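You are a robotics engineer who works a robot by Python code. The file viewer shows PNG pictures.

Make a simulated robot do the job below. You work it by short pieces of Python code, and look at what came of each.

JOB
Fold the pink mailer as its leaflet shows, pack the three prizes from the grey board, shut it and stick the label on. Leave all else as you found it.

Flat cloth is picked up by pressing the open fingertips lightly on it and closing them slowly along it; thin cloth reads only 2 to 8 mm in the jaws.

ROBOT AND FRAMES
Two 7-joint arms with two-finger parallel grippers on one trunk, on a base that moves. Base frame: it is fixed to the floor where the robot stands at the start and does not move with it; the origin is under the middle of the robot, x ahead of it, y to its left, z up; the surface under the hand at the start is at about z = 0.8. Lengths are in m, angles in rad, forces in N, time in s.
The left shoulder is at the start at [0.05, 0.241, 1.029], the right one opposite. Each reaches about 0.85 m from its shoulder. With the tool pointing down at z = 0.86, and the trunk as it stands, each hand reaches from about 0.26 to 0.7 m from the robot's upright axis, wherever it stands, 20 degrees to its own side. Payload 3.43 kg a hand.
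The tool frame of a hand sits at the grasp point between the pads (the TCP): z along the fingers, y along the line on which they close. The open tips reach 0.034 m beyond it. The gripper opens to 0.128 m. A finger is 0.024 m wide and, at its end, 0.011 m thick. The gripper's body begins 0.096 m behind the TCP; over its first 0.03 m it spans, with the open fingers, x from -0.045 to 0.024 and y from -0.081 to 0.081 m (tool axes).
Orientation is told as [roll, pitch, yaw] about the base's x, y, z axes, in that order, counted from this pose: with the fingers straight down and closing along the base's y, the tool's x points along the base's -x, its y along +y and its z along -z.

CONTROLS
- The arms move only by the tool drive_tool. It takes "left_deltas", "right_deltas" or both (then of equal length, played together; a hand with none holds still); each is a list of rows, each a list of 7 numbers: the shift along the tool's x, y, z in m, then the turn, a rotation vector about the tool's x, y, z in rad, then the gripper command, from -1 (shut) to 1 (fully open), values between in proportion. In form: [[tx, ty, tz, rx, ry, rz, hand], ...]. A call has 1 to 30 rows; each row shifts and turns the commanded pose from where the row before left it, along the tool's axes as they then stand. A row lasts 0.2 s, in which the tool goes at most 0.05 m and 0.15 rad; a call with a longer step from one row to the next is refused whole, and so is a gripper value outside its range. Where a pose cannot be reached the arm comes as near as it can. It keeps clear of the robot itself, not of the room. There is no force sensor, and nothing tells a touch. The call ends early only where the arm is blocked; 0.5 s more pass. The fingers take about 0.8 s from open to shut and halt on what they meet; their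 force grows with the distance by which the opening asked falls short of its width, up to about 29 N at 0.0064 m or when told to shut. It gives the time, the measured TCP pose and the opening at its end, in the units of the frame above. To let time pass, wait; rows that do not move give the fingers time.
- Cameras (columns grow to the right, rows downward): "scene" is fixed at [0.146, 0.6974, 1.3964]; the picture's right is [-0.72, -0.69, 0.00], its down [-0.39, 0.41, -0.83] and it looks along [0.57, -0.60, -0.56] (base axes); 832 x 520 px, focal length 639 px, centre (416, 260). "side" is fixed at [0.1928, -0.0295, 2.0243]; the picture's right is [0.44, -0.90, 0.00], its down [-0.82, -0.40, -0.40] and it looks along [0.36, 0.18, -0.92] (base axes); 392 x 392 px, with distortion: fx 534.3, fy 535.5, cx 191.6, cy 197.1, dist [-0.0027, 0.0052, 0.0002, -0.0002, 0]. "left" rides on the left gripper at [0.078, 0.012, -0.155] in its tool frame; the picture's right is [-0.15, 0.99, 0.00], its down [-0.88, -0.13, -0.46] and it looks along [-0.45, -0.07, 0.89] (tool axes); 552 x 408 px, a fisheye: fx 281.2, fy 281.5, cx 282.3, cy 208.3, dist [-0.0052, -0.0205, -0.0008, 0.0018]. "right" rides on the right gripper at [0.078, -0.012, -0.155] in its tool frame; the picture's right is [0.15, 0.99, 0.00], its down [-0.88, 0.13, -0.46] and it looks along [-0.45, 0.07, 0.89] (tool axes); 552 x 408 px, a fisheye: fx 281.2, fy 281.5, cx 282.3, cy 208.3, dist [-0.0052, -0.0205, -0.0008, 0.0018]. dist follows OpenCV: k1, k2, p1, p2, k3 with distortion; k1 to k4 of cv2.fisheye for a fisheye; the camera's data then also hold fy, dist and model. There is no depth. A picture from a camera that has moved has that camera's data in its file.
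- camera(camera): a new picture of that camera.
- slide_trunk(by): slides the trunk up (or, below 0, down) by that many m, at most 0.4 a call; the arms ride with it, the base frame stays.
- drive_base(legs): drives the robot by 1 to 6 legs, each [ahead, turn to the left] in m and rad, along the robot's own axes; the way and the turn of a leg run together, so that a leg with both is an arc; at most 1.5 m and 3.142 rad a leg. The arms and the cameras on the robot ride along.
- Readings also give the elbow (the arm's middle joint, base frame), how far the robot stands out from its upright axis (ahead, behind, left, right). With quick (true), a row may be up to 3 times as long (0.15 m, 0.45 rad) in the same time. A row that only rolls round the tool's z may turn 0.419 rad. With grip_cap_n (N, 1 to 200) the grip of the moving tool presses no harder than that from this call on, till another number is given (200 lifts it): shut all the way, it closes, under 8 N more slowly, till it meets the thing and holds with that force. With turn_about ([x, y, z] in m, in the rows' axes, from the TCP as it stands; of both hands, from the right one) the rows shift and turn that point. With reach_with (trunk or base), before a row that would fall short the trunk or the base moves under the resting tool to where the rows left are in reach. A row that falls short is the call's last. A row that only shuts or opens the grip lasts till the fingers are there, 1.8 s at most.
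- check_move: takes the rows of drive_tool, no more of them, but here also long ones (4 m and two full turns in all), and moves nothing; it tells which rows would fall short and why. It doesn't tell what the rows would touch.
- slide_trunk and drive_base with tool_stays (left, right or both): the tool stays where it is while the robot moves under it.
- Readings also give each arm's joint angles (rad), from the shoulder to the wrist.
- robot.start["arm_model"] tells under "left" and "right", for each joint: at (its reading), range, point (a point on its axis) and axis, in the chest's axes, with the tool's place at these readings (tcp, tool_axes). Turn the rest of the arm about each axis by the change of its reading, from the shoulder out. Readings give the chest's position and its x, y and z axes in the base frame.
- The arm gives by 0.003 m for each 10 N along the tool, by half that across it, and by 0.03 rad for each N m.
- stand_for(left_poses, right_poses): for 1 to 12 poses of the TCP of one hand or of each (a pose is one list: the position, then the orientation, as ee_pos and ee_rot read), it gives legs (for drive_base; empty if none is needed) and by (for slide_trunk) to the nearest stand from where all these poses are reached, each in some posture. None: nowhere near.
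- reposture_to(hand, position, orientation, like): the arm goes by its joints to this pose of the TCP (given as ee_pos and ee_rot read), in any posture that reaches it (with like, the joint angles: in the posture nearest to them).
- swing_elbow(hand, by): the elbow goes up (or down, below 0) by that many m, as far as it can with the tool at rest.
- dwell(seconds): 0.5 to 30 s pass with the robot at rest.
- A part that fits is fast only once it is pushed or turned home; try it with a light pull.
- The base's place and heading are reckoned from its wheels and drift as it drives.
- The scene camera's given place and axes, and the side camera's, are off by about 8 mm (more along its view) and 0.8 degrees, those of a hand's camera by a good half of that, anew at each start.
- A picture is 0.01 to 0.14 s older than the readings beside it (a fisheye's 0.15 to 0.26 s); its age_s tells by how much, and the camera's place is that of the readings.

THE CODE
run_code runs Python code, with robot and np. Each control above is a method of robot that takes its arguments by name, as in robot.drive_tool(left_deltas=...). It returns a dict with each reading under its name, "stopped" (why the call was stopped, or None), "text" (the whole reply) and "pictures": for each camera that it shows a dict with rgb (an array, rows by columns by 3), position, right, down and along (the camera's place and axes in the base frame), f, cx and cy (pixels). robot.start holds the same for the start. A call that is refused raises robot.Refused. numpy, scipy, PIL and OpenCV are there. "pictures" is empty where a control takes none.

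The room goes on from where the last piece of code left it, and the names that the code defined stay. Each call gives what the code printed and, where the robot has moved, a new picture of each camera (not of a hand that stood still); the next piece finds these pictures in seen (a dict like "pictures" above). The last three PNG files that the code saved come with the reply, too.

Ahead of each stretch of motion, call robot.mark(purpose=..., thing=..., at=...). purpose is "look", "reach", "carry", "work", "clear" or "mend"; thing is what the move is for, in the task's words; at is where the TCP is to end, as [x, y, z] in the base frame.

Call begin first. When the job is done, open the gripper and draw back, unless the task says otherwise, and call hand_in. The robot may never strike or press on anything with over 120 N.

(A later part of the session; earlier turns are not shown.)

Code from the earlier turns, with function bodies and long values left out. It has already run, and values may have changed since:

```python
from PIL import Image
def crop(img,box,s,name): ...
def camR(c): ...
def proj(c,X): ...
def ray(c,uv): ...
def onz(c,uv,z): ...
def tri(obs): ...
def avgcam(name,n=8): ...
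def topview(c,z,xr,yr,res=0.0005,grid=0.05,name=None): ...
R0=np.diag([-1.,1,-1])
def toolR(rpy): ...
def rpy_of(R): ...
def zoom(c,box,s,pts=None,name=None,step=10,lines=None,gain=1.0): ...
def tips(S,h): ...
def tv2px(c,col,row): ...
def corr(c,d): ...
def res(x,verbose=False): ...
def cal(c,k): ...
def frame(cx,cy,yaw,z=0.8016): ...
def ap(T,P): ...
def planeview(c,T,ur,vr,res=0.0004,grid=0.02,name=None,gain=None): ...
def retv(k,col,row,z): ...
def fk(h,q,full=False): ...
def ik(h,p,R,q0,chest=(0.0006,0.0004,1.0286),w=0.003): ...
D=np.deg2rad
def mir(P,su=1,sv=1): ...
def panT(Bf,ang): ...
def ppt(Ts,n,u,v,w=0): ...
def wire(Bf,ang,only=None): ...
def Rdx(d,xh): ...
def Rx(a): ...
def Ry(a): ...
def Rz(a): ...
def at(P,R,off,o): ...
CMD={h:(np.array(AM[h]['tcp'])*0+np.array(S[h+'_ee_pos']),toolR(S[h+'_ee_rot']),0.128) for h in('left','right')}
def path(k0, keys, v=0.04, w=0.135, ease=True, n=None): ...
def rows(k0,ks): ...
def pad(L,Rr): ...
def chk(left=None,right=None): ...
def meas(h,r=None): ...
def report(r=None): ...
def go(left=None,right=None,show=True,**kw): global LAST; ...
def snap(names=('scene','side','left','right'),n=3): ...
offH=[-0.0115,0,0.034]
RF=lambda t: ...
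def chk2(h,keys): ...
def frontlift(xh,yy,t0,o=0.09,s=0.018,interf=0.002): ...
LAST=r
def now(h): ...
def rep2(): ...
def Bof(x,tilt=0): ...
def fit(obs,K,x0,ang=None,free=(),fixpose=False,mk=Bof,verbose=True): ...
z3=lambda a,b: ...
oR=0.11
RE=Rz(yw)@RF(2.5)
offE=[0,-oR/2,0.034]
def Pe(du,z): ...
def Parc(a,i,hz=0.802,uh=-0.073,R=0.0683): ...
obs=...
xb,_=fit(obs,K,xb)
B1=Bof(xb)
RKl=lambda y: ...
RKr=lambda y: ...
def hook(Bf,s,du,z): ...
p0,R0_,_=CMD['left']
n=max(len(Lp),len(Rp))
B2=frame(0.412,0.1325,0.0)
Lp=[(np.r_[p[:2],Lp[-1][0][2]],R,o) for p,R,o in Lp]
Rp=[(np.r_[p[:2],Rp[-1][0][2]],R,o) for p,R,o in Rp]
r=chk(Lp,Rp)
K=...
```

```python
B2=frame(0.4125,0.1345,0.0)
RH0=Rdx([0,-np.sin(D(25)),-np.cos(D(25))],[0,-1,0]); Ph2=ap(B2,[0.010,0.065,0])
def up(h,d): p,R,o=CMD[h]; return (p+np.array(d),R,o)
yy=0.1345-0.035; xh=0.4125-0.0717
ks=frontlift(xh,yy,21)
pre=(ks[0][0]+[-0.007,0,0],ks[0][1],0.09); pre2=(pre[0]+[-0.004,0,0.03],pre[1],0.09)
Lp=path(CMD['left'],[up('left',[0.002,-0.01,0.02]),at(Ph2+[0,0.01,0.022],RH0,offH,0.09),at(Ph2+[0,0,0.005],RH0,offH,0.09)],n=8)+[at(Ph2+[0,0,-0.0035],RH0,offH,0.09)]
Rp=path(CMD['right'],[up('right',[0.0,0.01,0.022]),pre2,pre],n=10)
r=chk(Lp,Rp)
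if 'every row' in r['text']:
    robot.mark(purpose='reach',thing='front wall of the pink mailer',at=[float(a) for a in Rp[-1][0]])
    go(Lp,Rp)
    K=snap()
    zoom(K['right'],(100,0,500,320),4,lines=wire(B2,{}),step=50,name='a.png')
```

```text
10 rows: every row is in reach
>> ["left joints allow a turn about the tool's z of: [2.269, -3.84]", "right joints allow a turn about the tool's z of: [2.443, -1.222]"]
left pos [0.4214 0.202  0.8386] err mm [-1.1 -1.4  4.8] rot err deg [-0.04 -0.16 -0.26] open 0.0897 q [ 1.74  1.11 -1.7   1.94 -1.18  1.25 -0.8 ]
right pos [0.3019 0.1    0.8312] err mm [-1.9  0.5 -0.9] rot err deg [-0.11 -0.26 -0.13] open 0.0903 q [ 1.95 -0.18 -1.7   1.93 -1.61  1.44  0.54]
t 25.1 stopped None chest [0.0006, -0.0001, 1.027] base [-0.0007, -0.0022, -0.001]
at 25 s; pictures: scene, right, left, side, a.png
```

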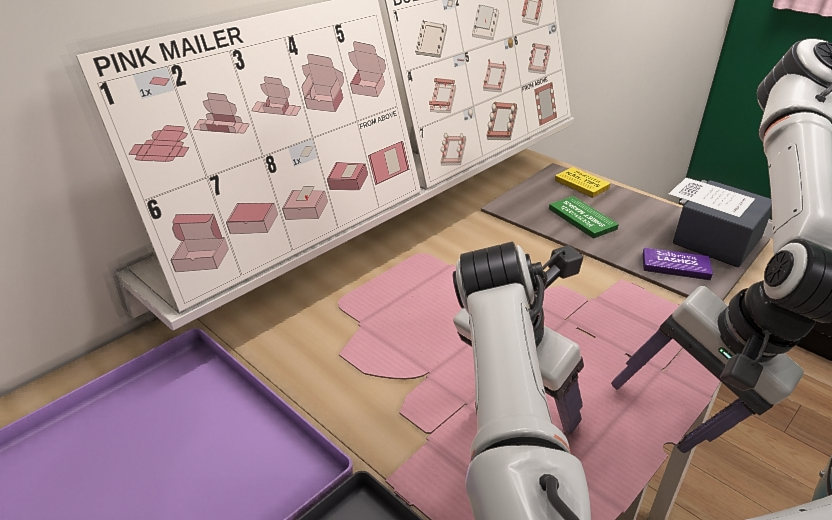

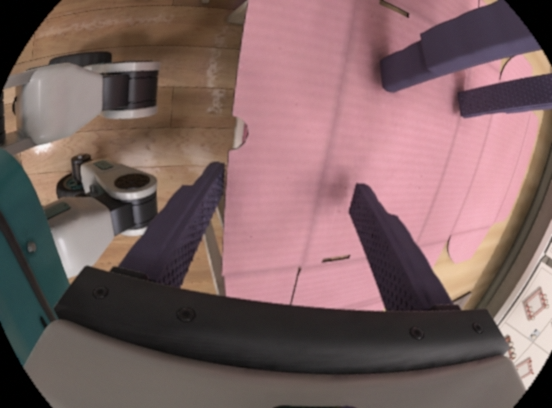

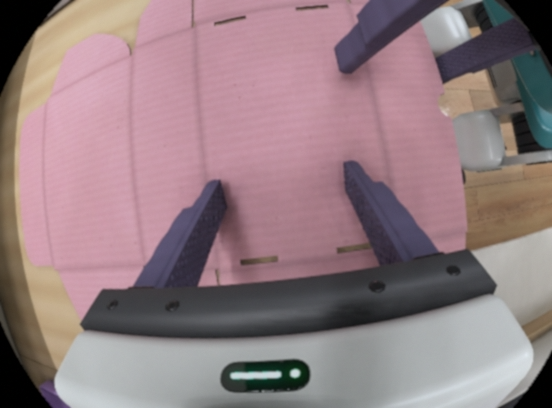

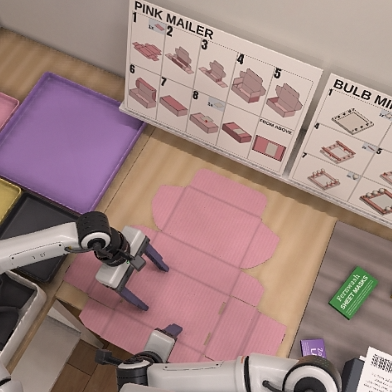

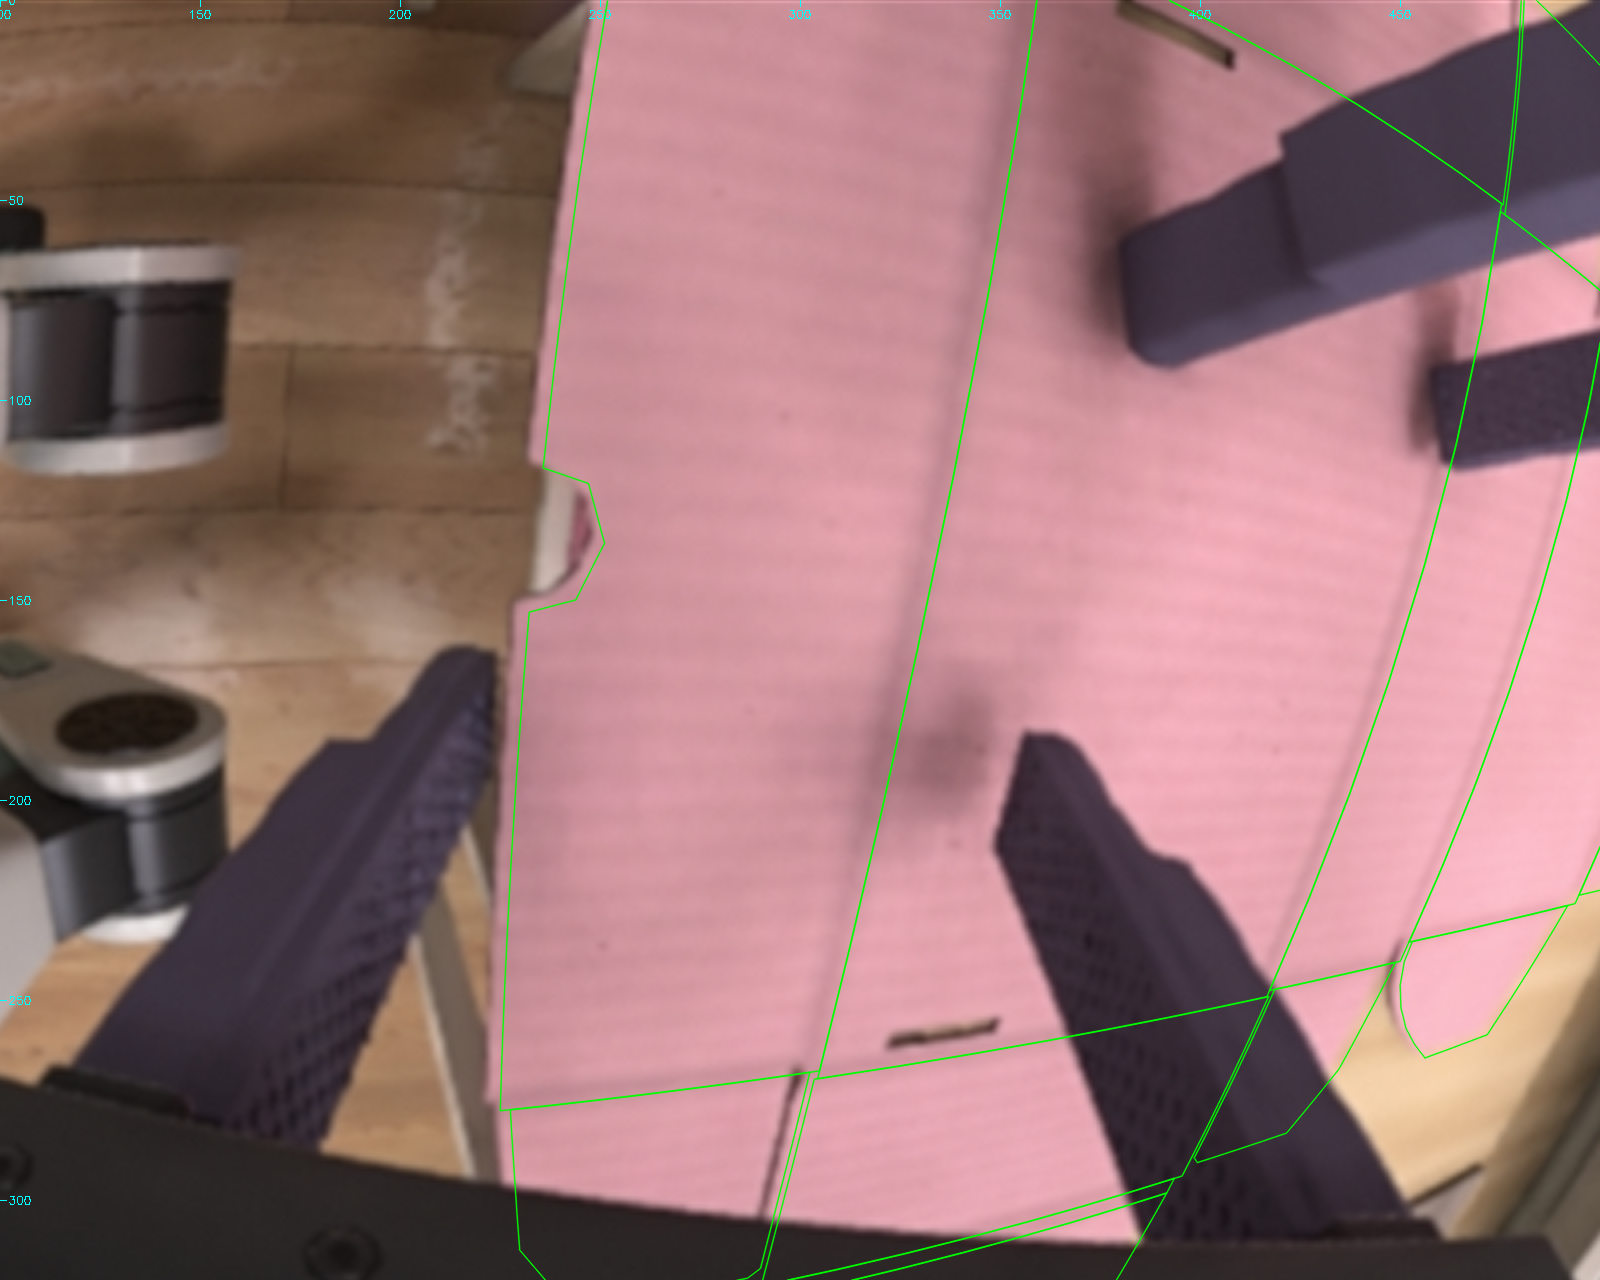

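```python
xh=0.3402
Rp=[]
for a,t,s in ((0,21,.018),(4,21,.018),(11,21,.018),(20,20,.018),(30,18,.018),(41,15,.018),(52,12,.019),(62,9,.022),(71,6,.028),(79,3,.035),(86,1,.042),(90,0,.046)):
    Rr=0.0683-0.0015
    Rp.append(at([xh-Rr*np.cos(D(a))-0.0008*np.sin(D(a)),yy,0.801+Rr*np.sin(D(a))],RF(t),[0,-0.045,0.034-s],0.09))
r=chk(None,Rp)
if 'every row' in r['text']:
    robot.mark(purpose='work',thing='front wall of the pink mailer',at=[float(a) for a in Rp[-1][0]])
    go(None,Rp)
    K=snap()
    zoom(K['scene'],(480,260,760,520),5,lines=wire(B2,{'F':90}),name='a.png')
```

```text
12 rows: every row is in reach
>> ["right joints allow a turn about the tool's z of: [3.142, -2.967]"]
left pos [0.4235 0.2041 0.8391] err mm [1.  0.7 5.3] rot err deg [-0.21 -0.21  0.05] open 0.0894 q [ 1.74  1.11 -1.7   1.93 -1.18  1.25 -0.8 ]
right pos [0.3815 0.1005 0.8569] err mm [-2.9  1.   1.1] rot err deg [-0.34  0.23  0.39] open 0.0914 q [ 1.8  -0.08 -1.61  1.46 -1.33  1.54 -0.05]
t 28.0 stopped None chest [0.0005, -0.0001, 1.0269] base [-0.0007, -0.0022, -0.001]
at 28 s; pictures: scene, right, side, a.png
```

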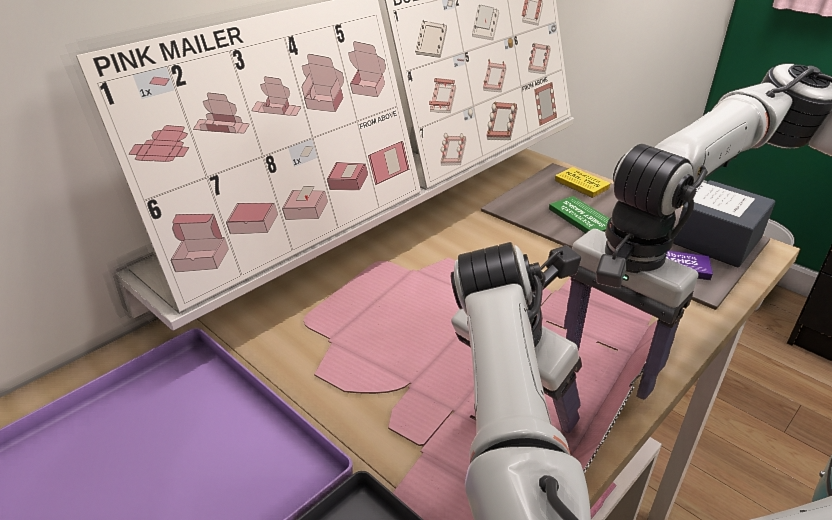

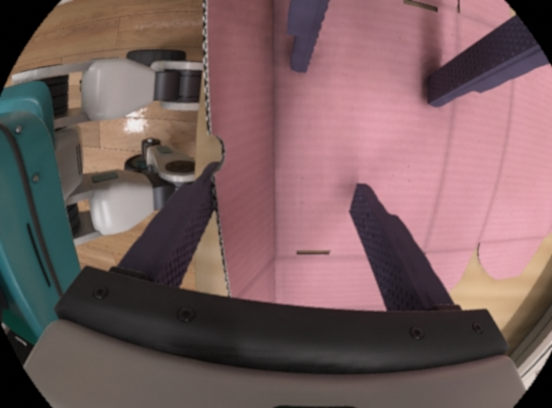

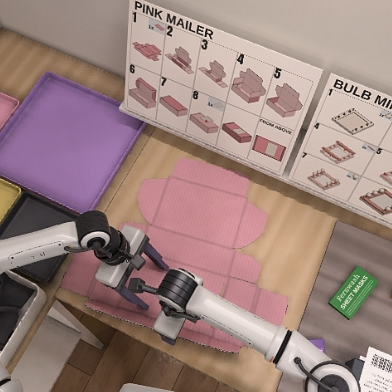

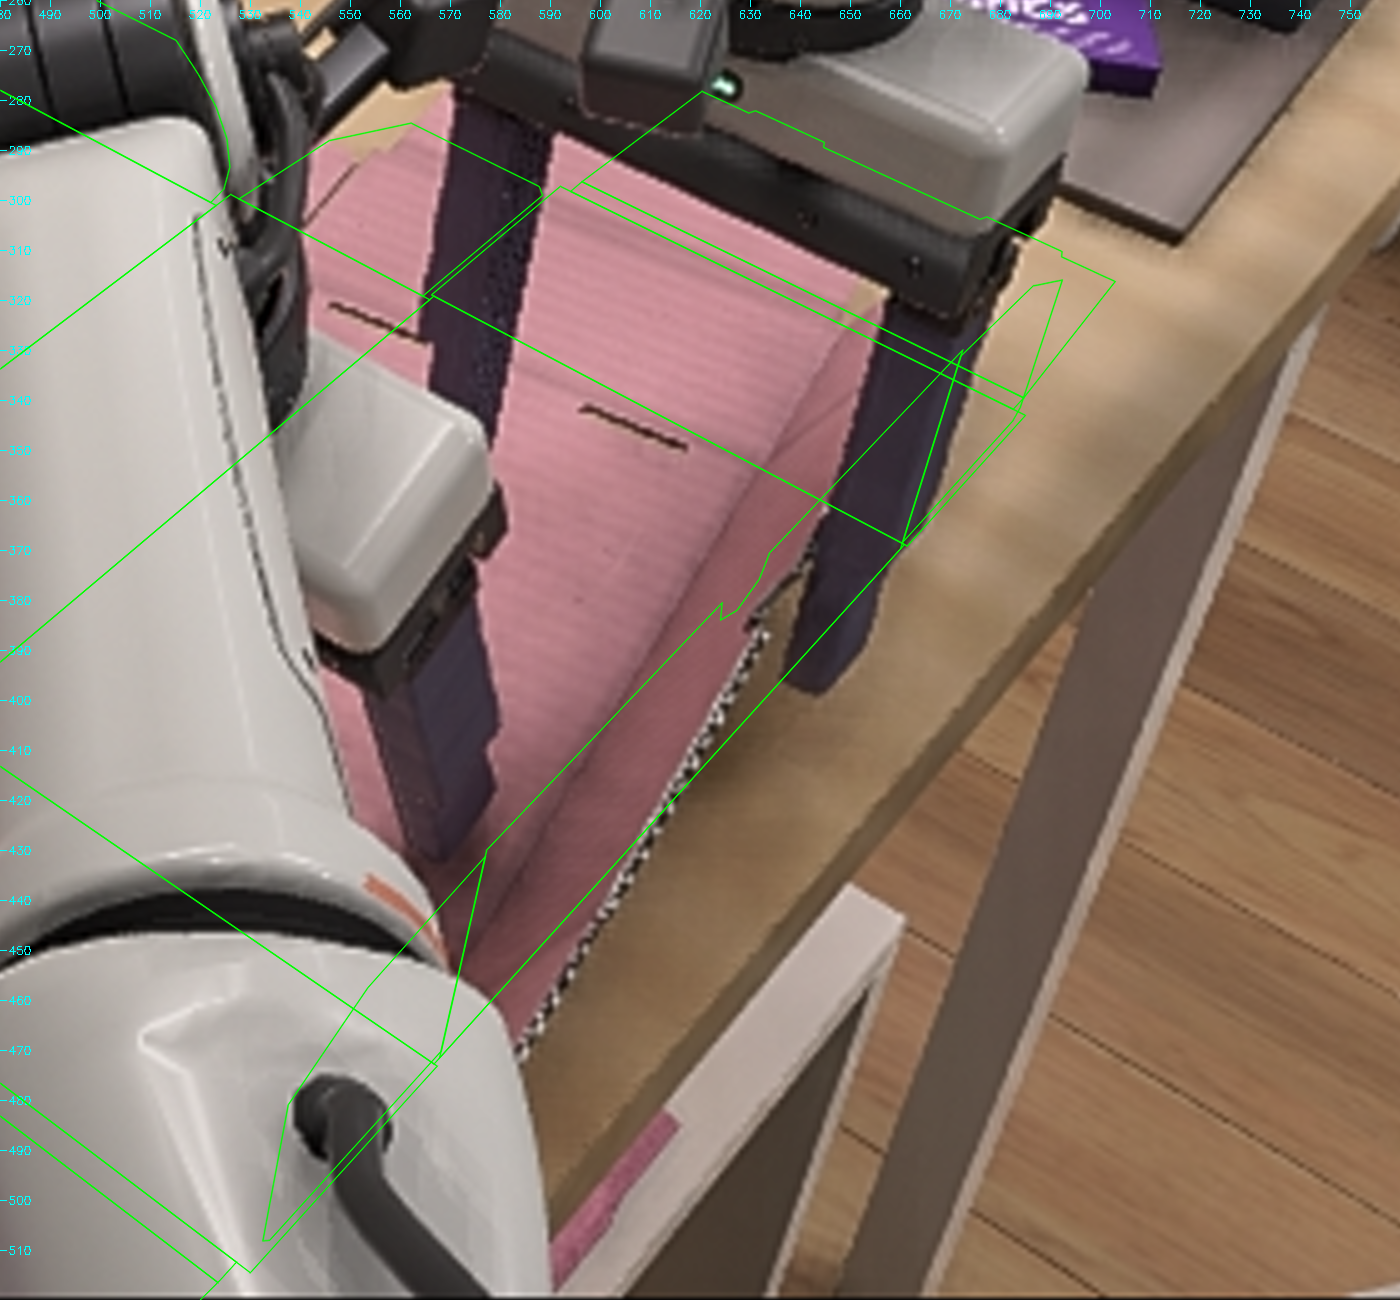

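```python
obs=[('scene','base',-38,-106,(606.8,345.4)),('scene','base',53,-106,(546,320.7)),('right','base',-38,-106,(313,252.5)),('right','base',-71.7,-110.5,(275,257)),('right','L',142.5,-102,(480,243)),('scene','Wl',252,162,(315,374)),('scene','L',142.5,102,(411,385)),('scene','F',-140,11,(633,386.5)),('right','F',-140,11,(209,132))]
xb,A=fit(obs,K,[0.43,0.13,0.1],{'F':50},['F']); B3=Bof(xb)
zoom(K['scene'],(280,230,720,520),3.5,lines=wire(B3,A),name='a.png')
zoom(K['right'],(100,0,552,320),3.5,lines=wire(B3,A),name='b.png',step=50)
zoom(K['left'],(50,0,552,320),3.2,lines=wire(B3,A),name='c.png',step=50)
```

```text
pose [0.4341 0.1439 0.1567] {'F': np.float64(64.0)} res [0.5, 0.9, -0.1, 0.4, -0.0, -0.7, -0.1, -1.0, -0.1, -0.9, -1.1, -0.2, -0.5, -3.3, 0.1, -0.8, -0.4, 2.4]
at 28 s; pictures: a.png, b.png, c.png
```

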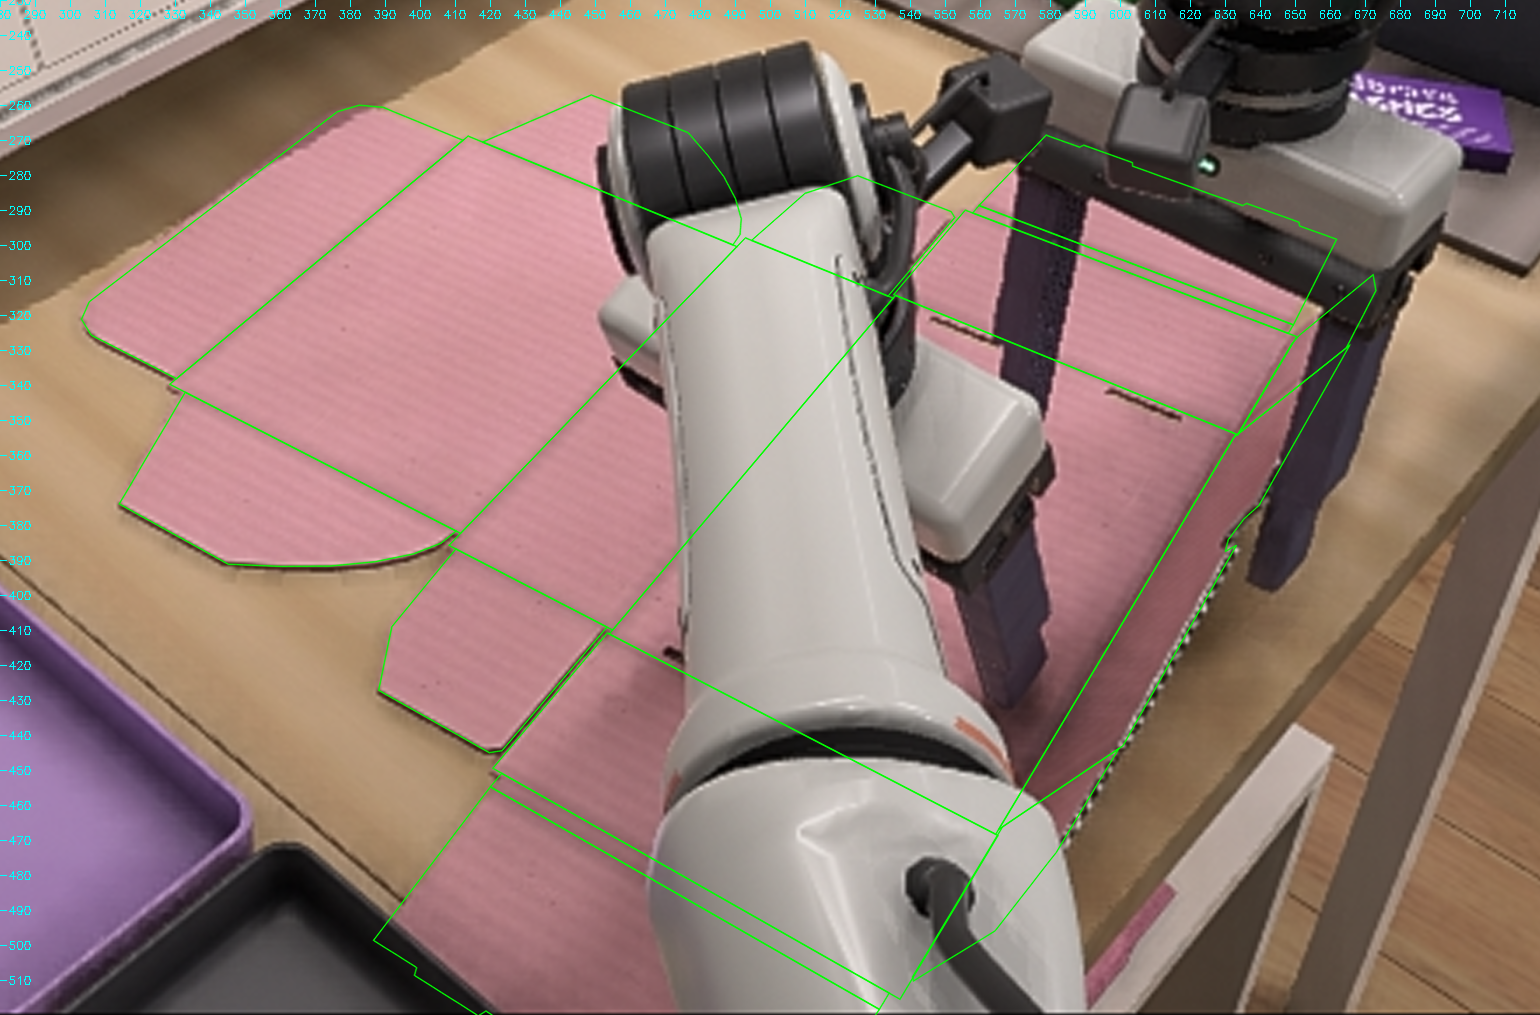

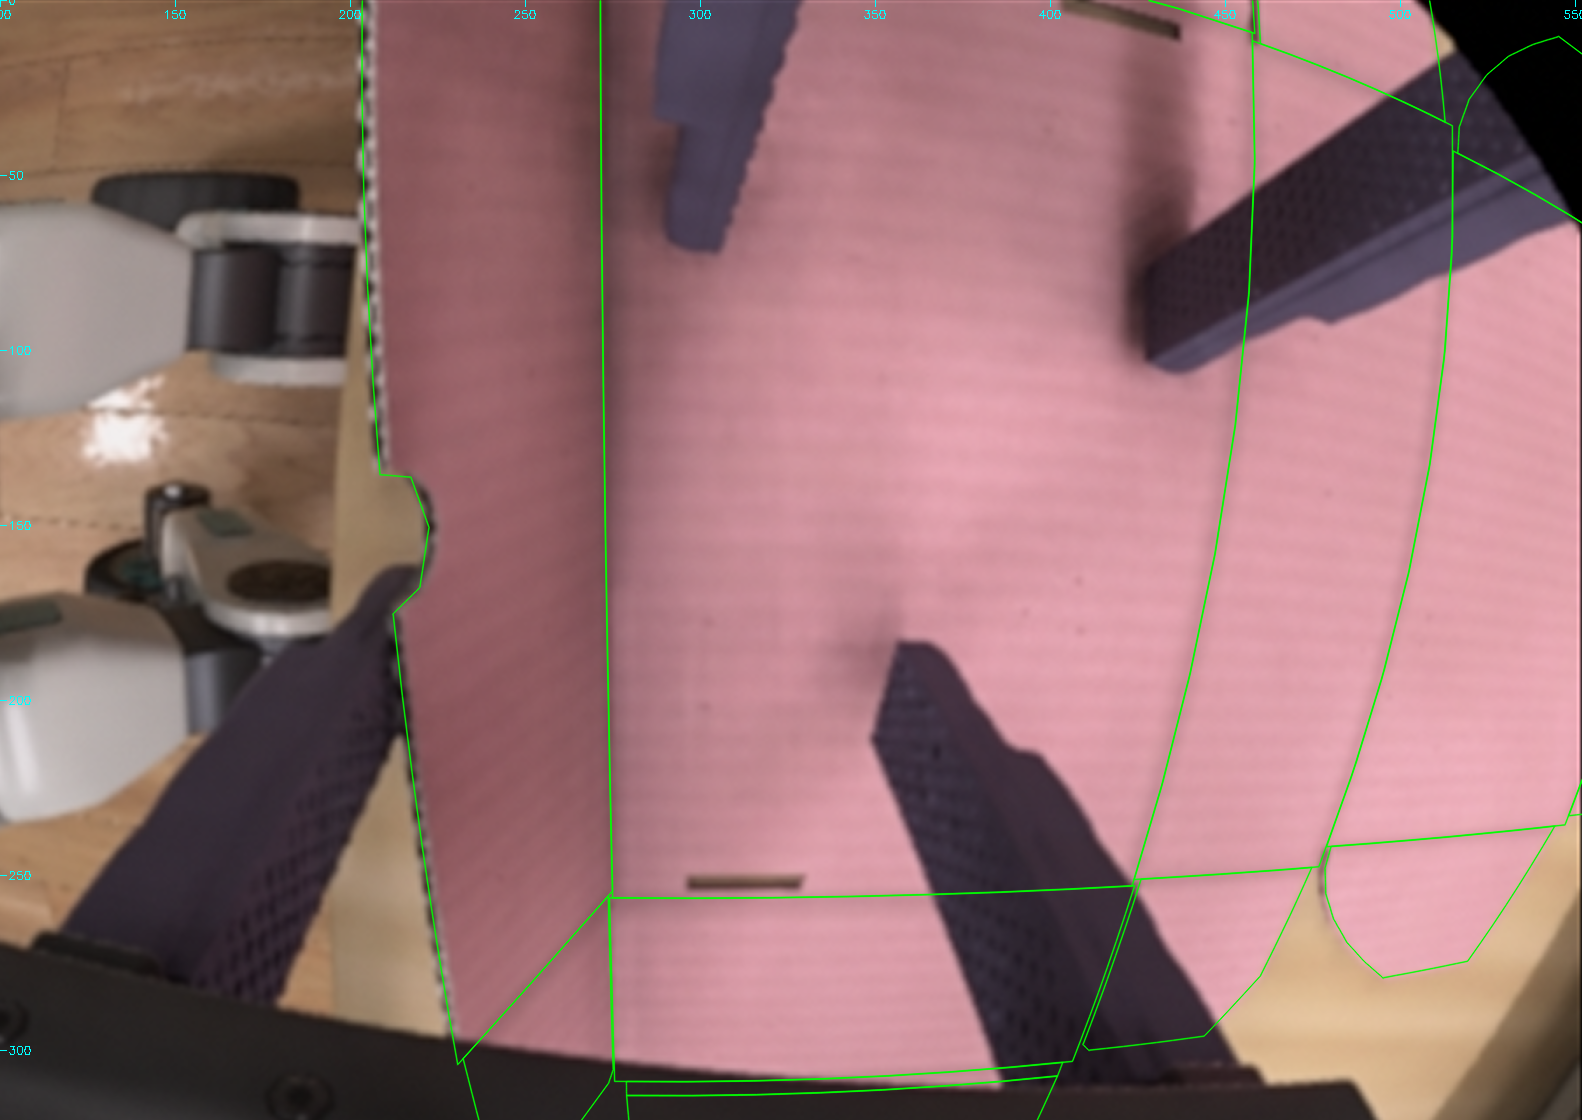

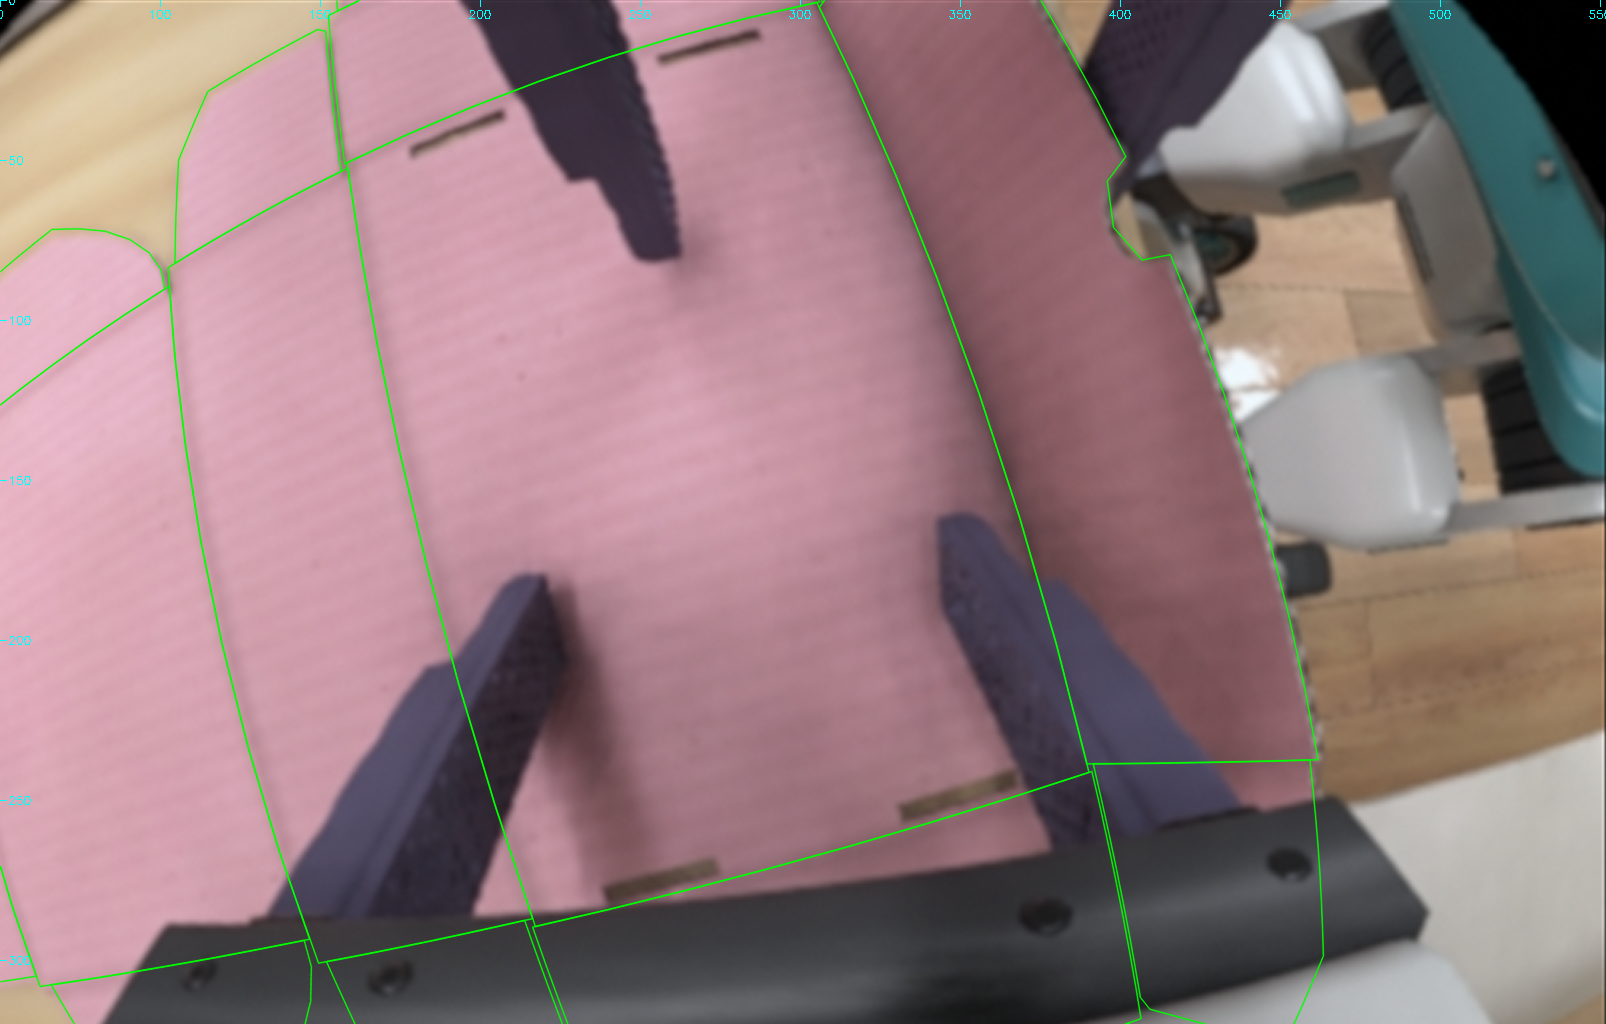

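```python
yw=np.rad2deg(xb[2])
Pp=ap(B3,[-0.0717,-0.034,0]); Pp[2]=0.801+0.0275
kend=at(Pp,Rz(yw)@RF(0),[0,0,0.034],0.0)
Rp=path(CMD['right'],[kend],n=4,ease=False)
Rp=[(p,R,o) for (p,R,_),o in zip(Rp,(0.05,0.025,0.0,0.0))]+[kend,kend]
r=chk(None,Rp)
if 'every row' in r['text']:
    robot.mark(purpose='work',thing='front wall of the pink mailer',at=[float(a) for a in Rp[-1][0]])
    go(None,Rp)
    K=snap()
    zoom(K['scene'],(280,230,720,520),3.5,lines=wire(B3,{'F':90}),name='a.png')
    zoom(K['left'],(50,0,552,320),3.2,lines=wire(B3,{'F':90}),name='c.png',step=50)
```

```text
6 rows: every row is in reach
>> ["right joints allow a turn about the tool's z of: [3.316, -2.793]"]
left pos [0.4212 0.2019 0.8397] err mm [-1.3 -1.5  5.9] rot err deg [-0.5  -0.1  -0.17] open 0.0901 q [ 1.74  1.11 -1.7   1.94 -1.18  1.25 -0.8 ]
right pos [0.3688 0.1008 0.8649] err mm [0.2 1.7 2.4] rot err deg [ 0.08 -0.86  0.52] open 0.0026 q [ 1.82 -0.07 -1.59  1.52 -1.34  1.54 -0.16]
t 29.3 stopped None chest [0.0006, -0.0001, 1.0269] base [-0.0007, -0.0022, -0.001]
at 29 s; pictures: scene, right, side, a.png, c.png
```

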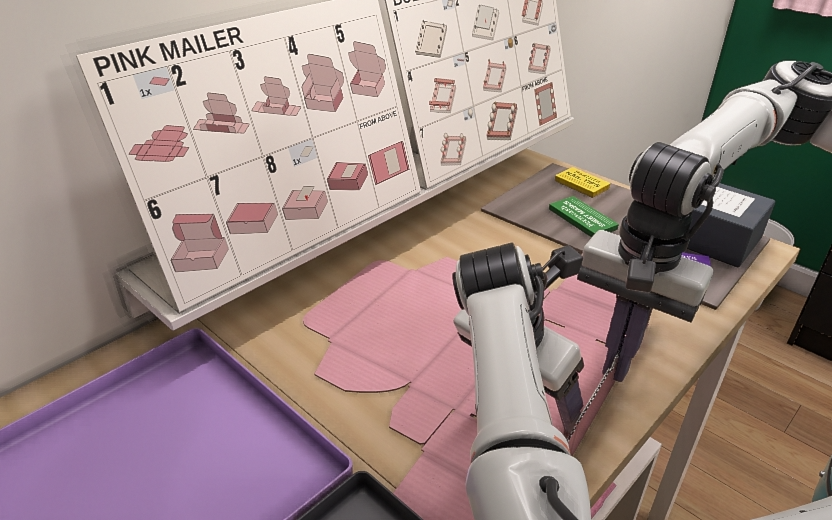

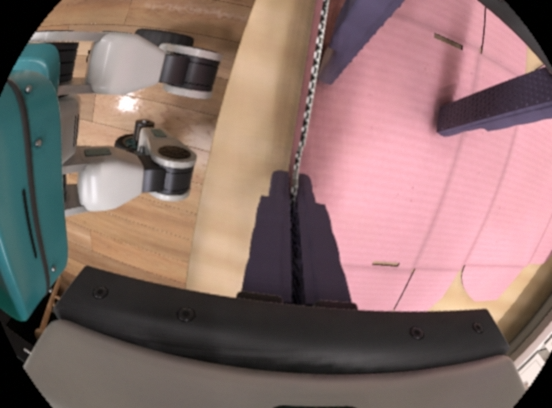

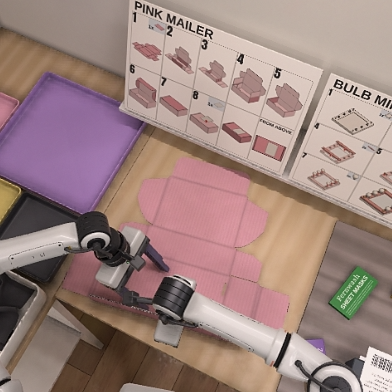

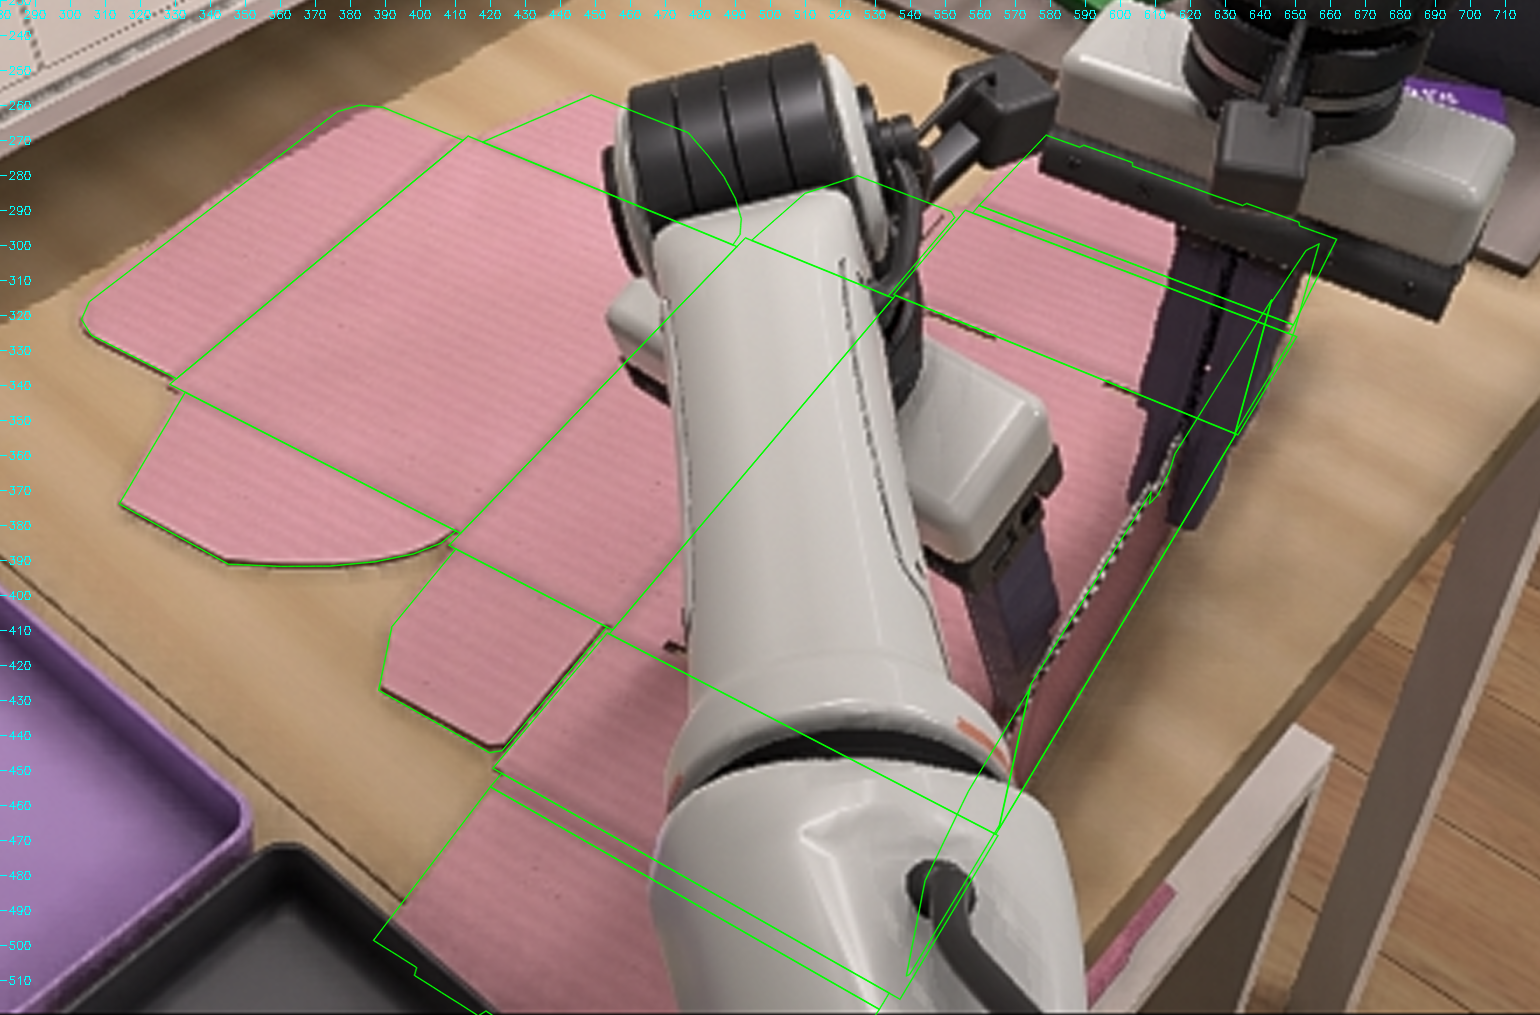

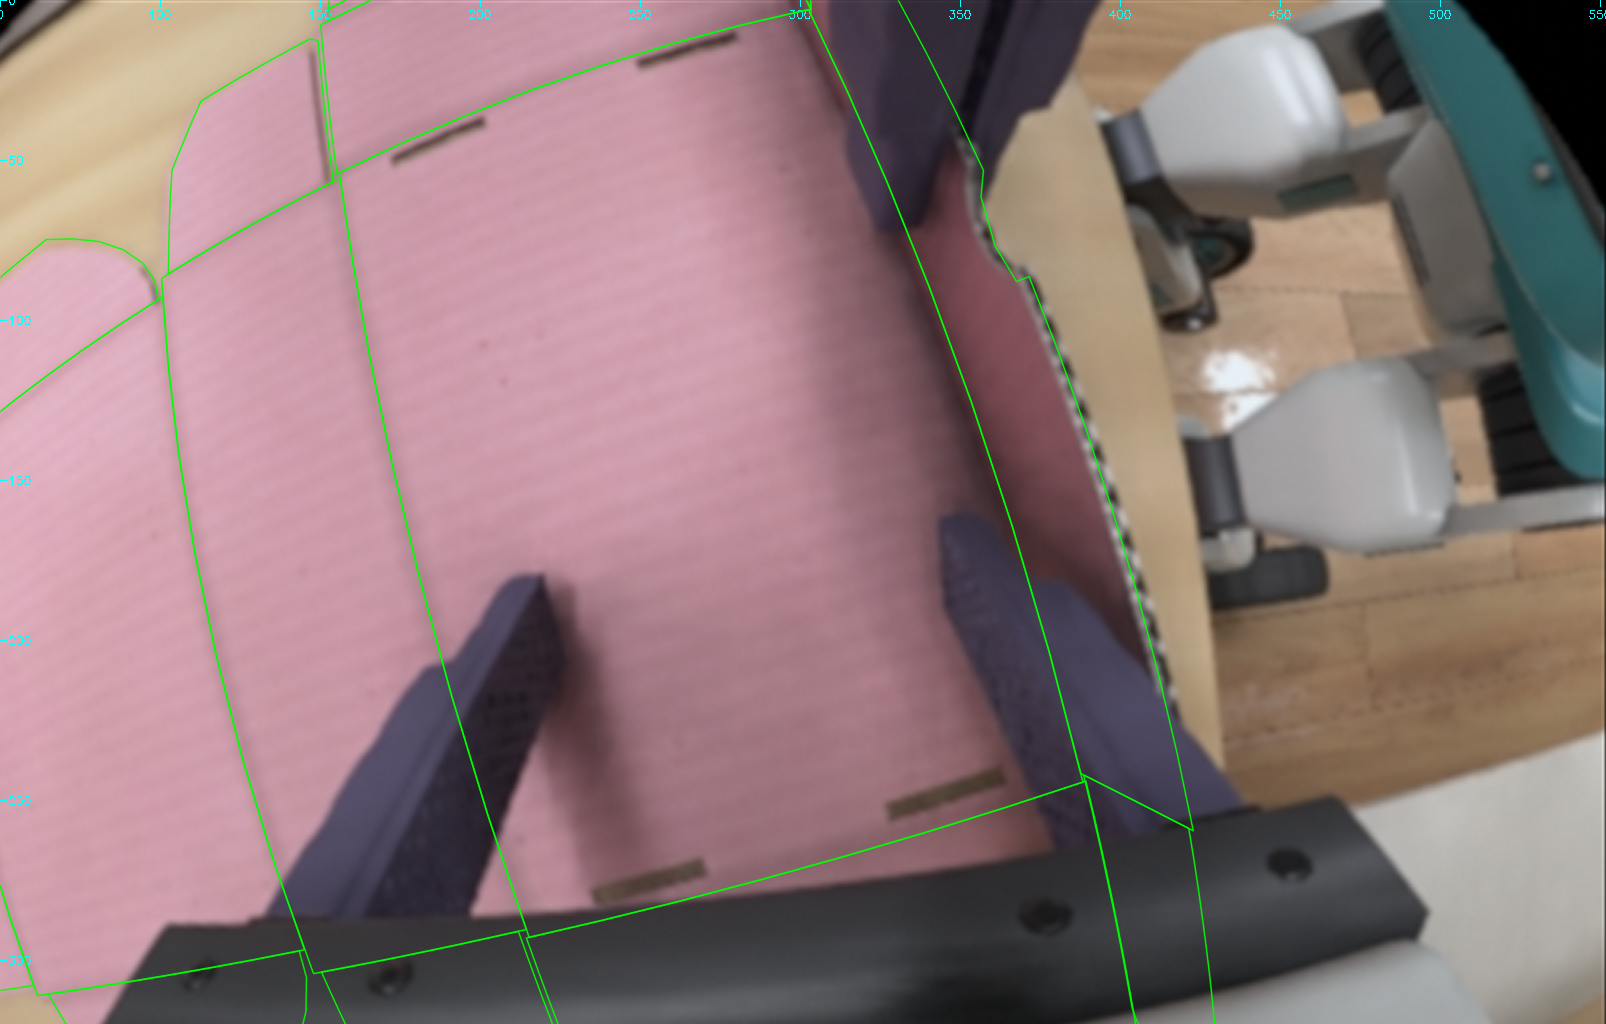

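```python
RS=Rdx([0.15,-0.93,-0.34],[0,0,1]); TIP=[0,0,0.034]
Lw=at([0.50,0.325,0.885],RS,TIP,0.0)
p0,R0_,_=CMD['left']
Lp=path(CMD['left'],[(p0+[0.004,0.004,0.018],R0_,0.085),at([0.455,0.24,0.875],Rdx([0.05,-0.65,-0.76],[0,-1,1]),TIP,0.03),Lw],w=0.12)
Pq=np.array([0.271,0.126-0.034,Pp[2]+0.0005])
kq=at(Pq,RF(0),TIP,0.0)
Rp=[CMD['right']]*3+path(CMD['right'],[kq],n=8)
r=chk(Lp,Rp)
if 'every row' in r['text']:
    robot.mark(purpose='carry',thing='pink mailer',at=[float(a) for a in Rp[-1][0]])
    go(Lp,Rp)
    K=snap(); B4=frame(0.3427,0.126,0)
    zoom(K['scene'],(340,230,800,520),3.4,lines=wire(B4,{'F':90}),name='a.png')
    zoom(K['left'],(50,0,552,320),3.2,lines=wire(B4,{'F':90}),name='c.png',step=50)
```

```text
11 rows: every row is in reach
>> ["left joints allow a turn about the tool's z of: [1.396, -4.887]", "right joints allow a turn about the tool's z of: [3.142, -3.316]"]
left pos [0.494  0.3562 0.8963] err mm [-0.9 -0.4 -0.2] rot err deg [ 0.12 -0.26  0.03] open 0.0 q [ 1.44  1.26 -1.56  1.17 -0.33  1.46 -1.66]
right pos [0.2728 0.0924 0.864 ] err mm [1.8 0.4 1. ] rot err deg [ 0.06 -0.74  0.22] open 0.0026 q [ 1.88 -0.08 -1.57  1.82 -1.29  1.48  0.31]
t 31.8 stopped None chest [0.001, -0.0, 1.0275] base [-0.0007, -0.0022, -0.001]
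at 32 s; pictures: scene, right, left, side, a.png, c.png
```

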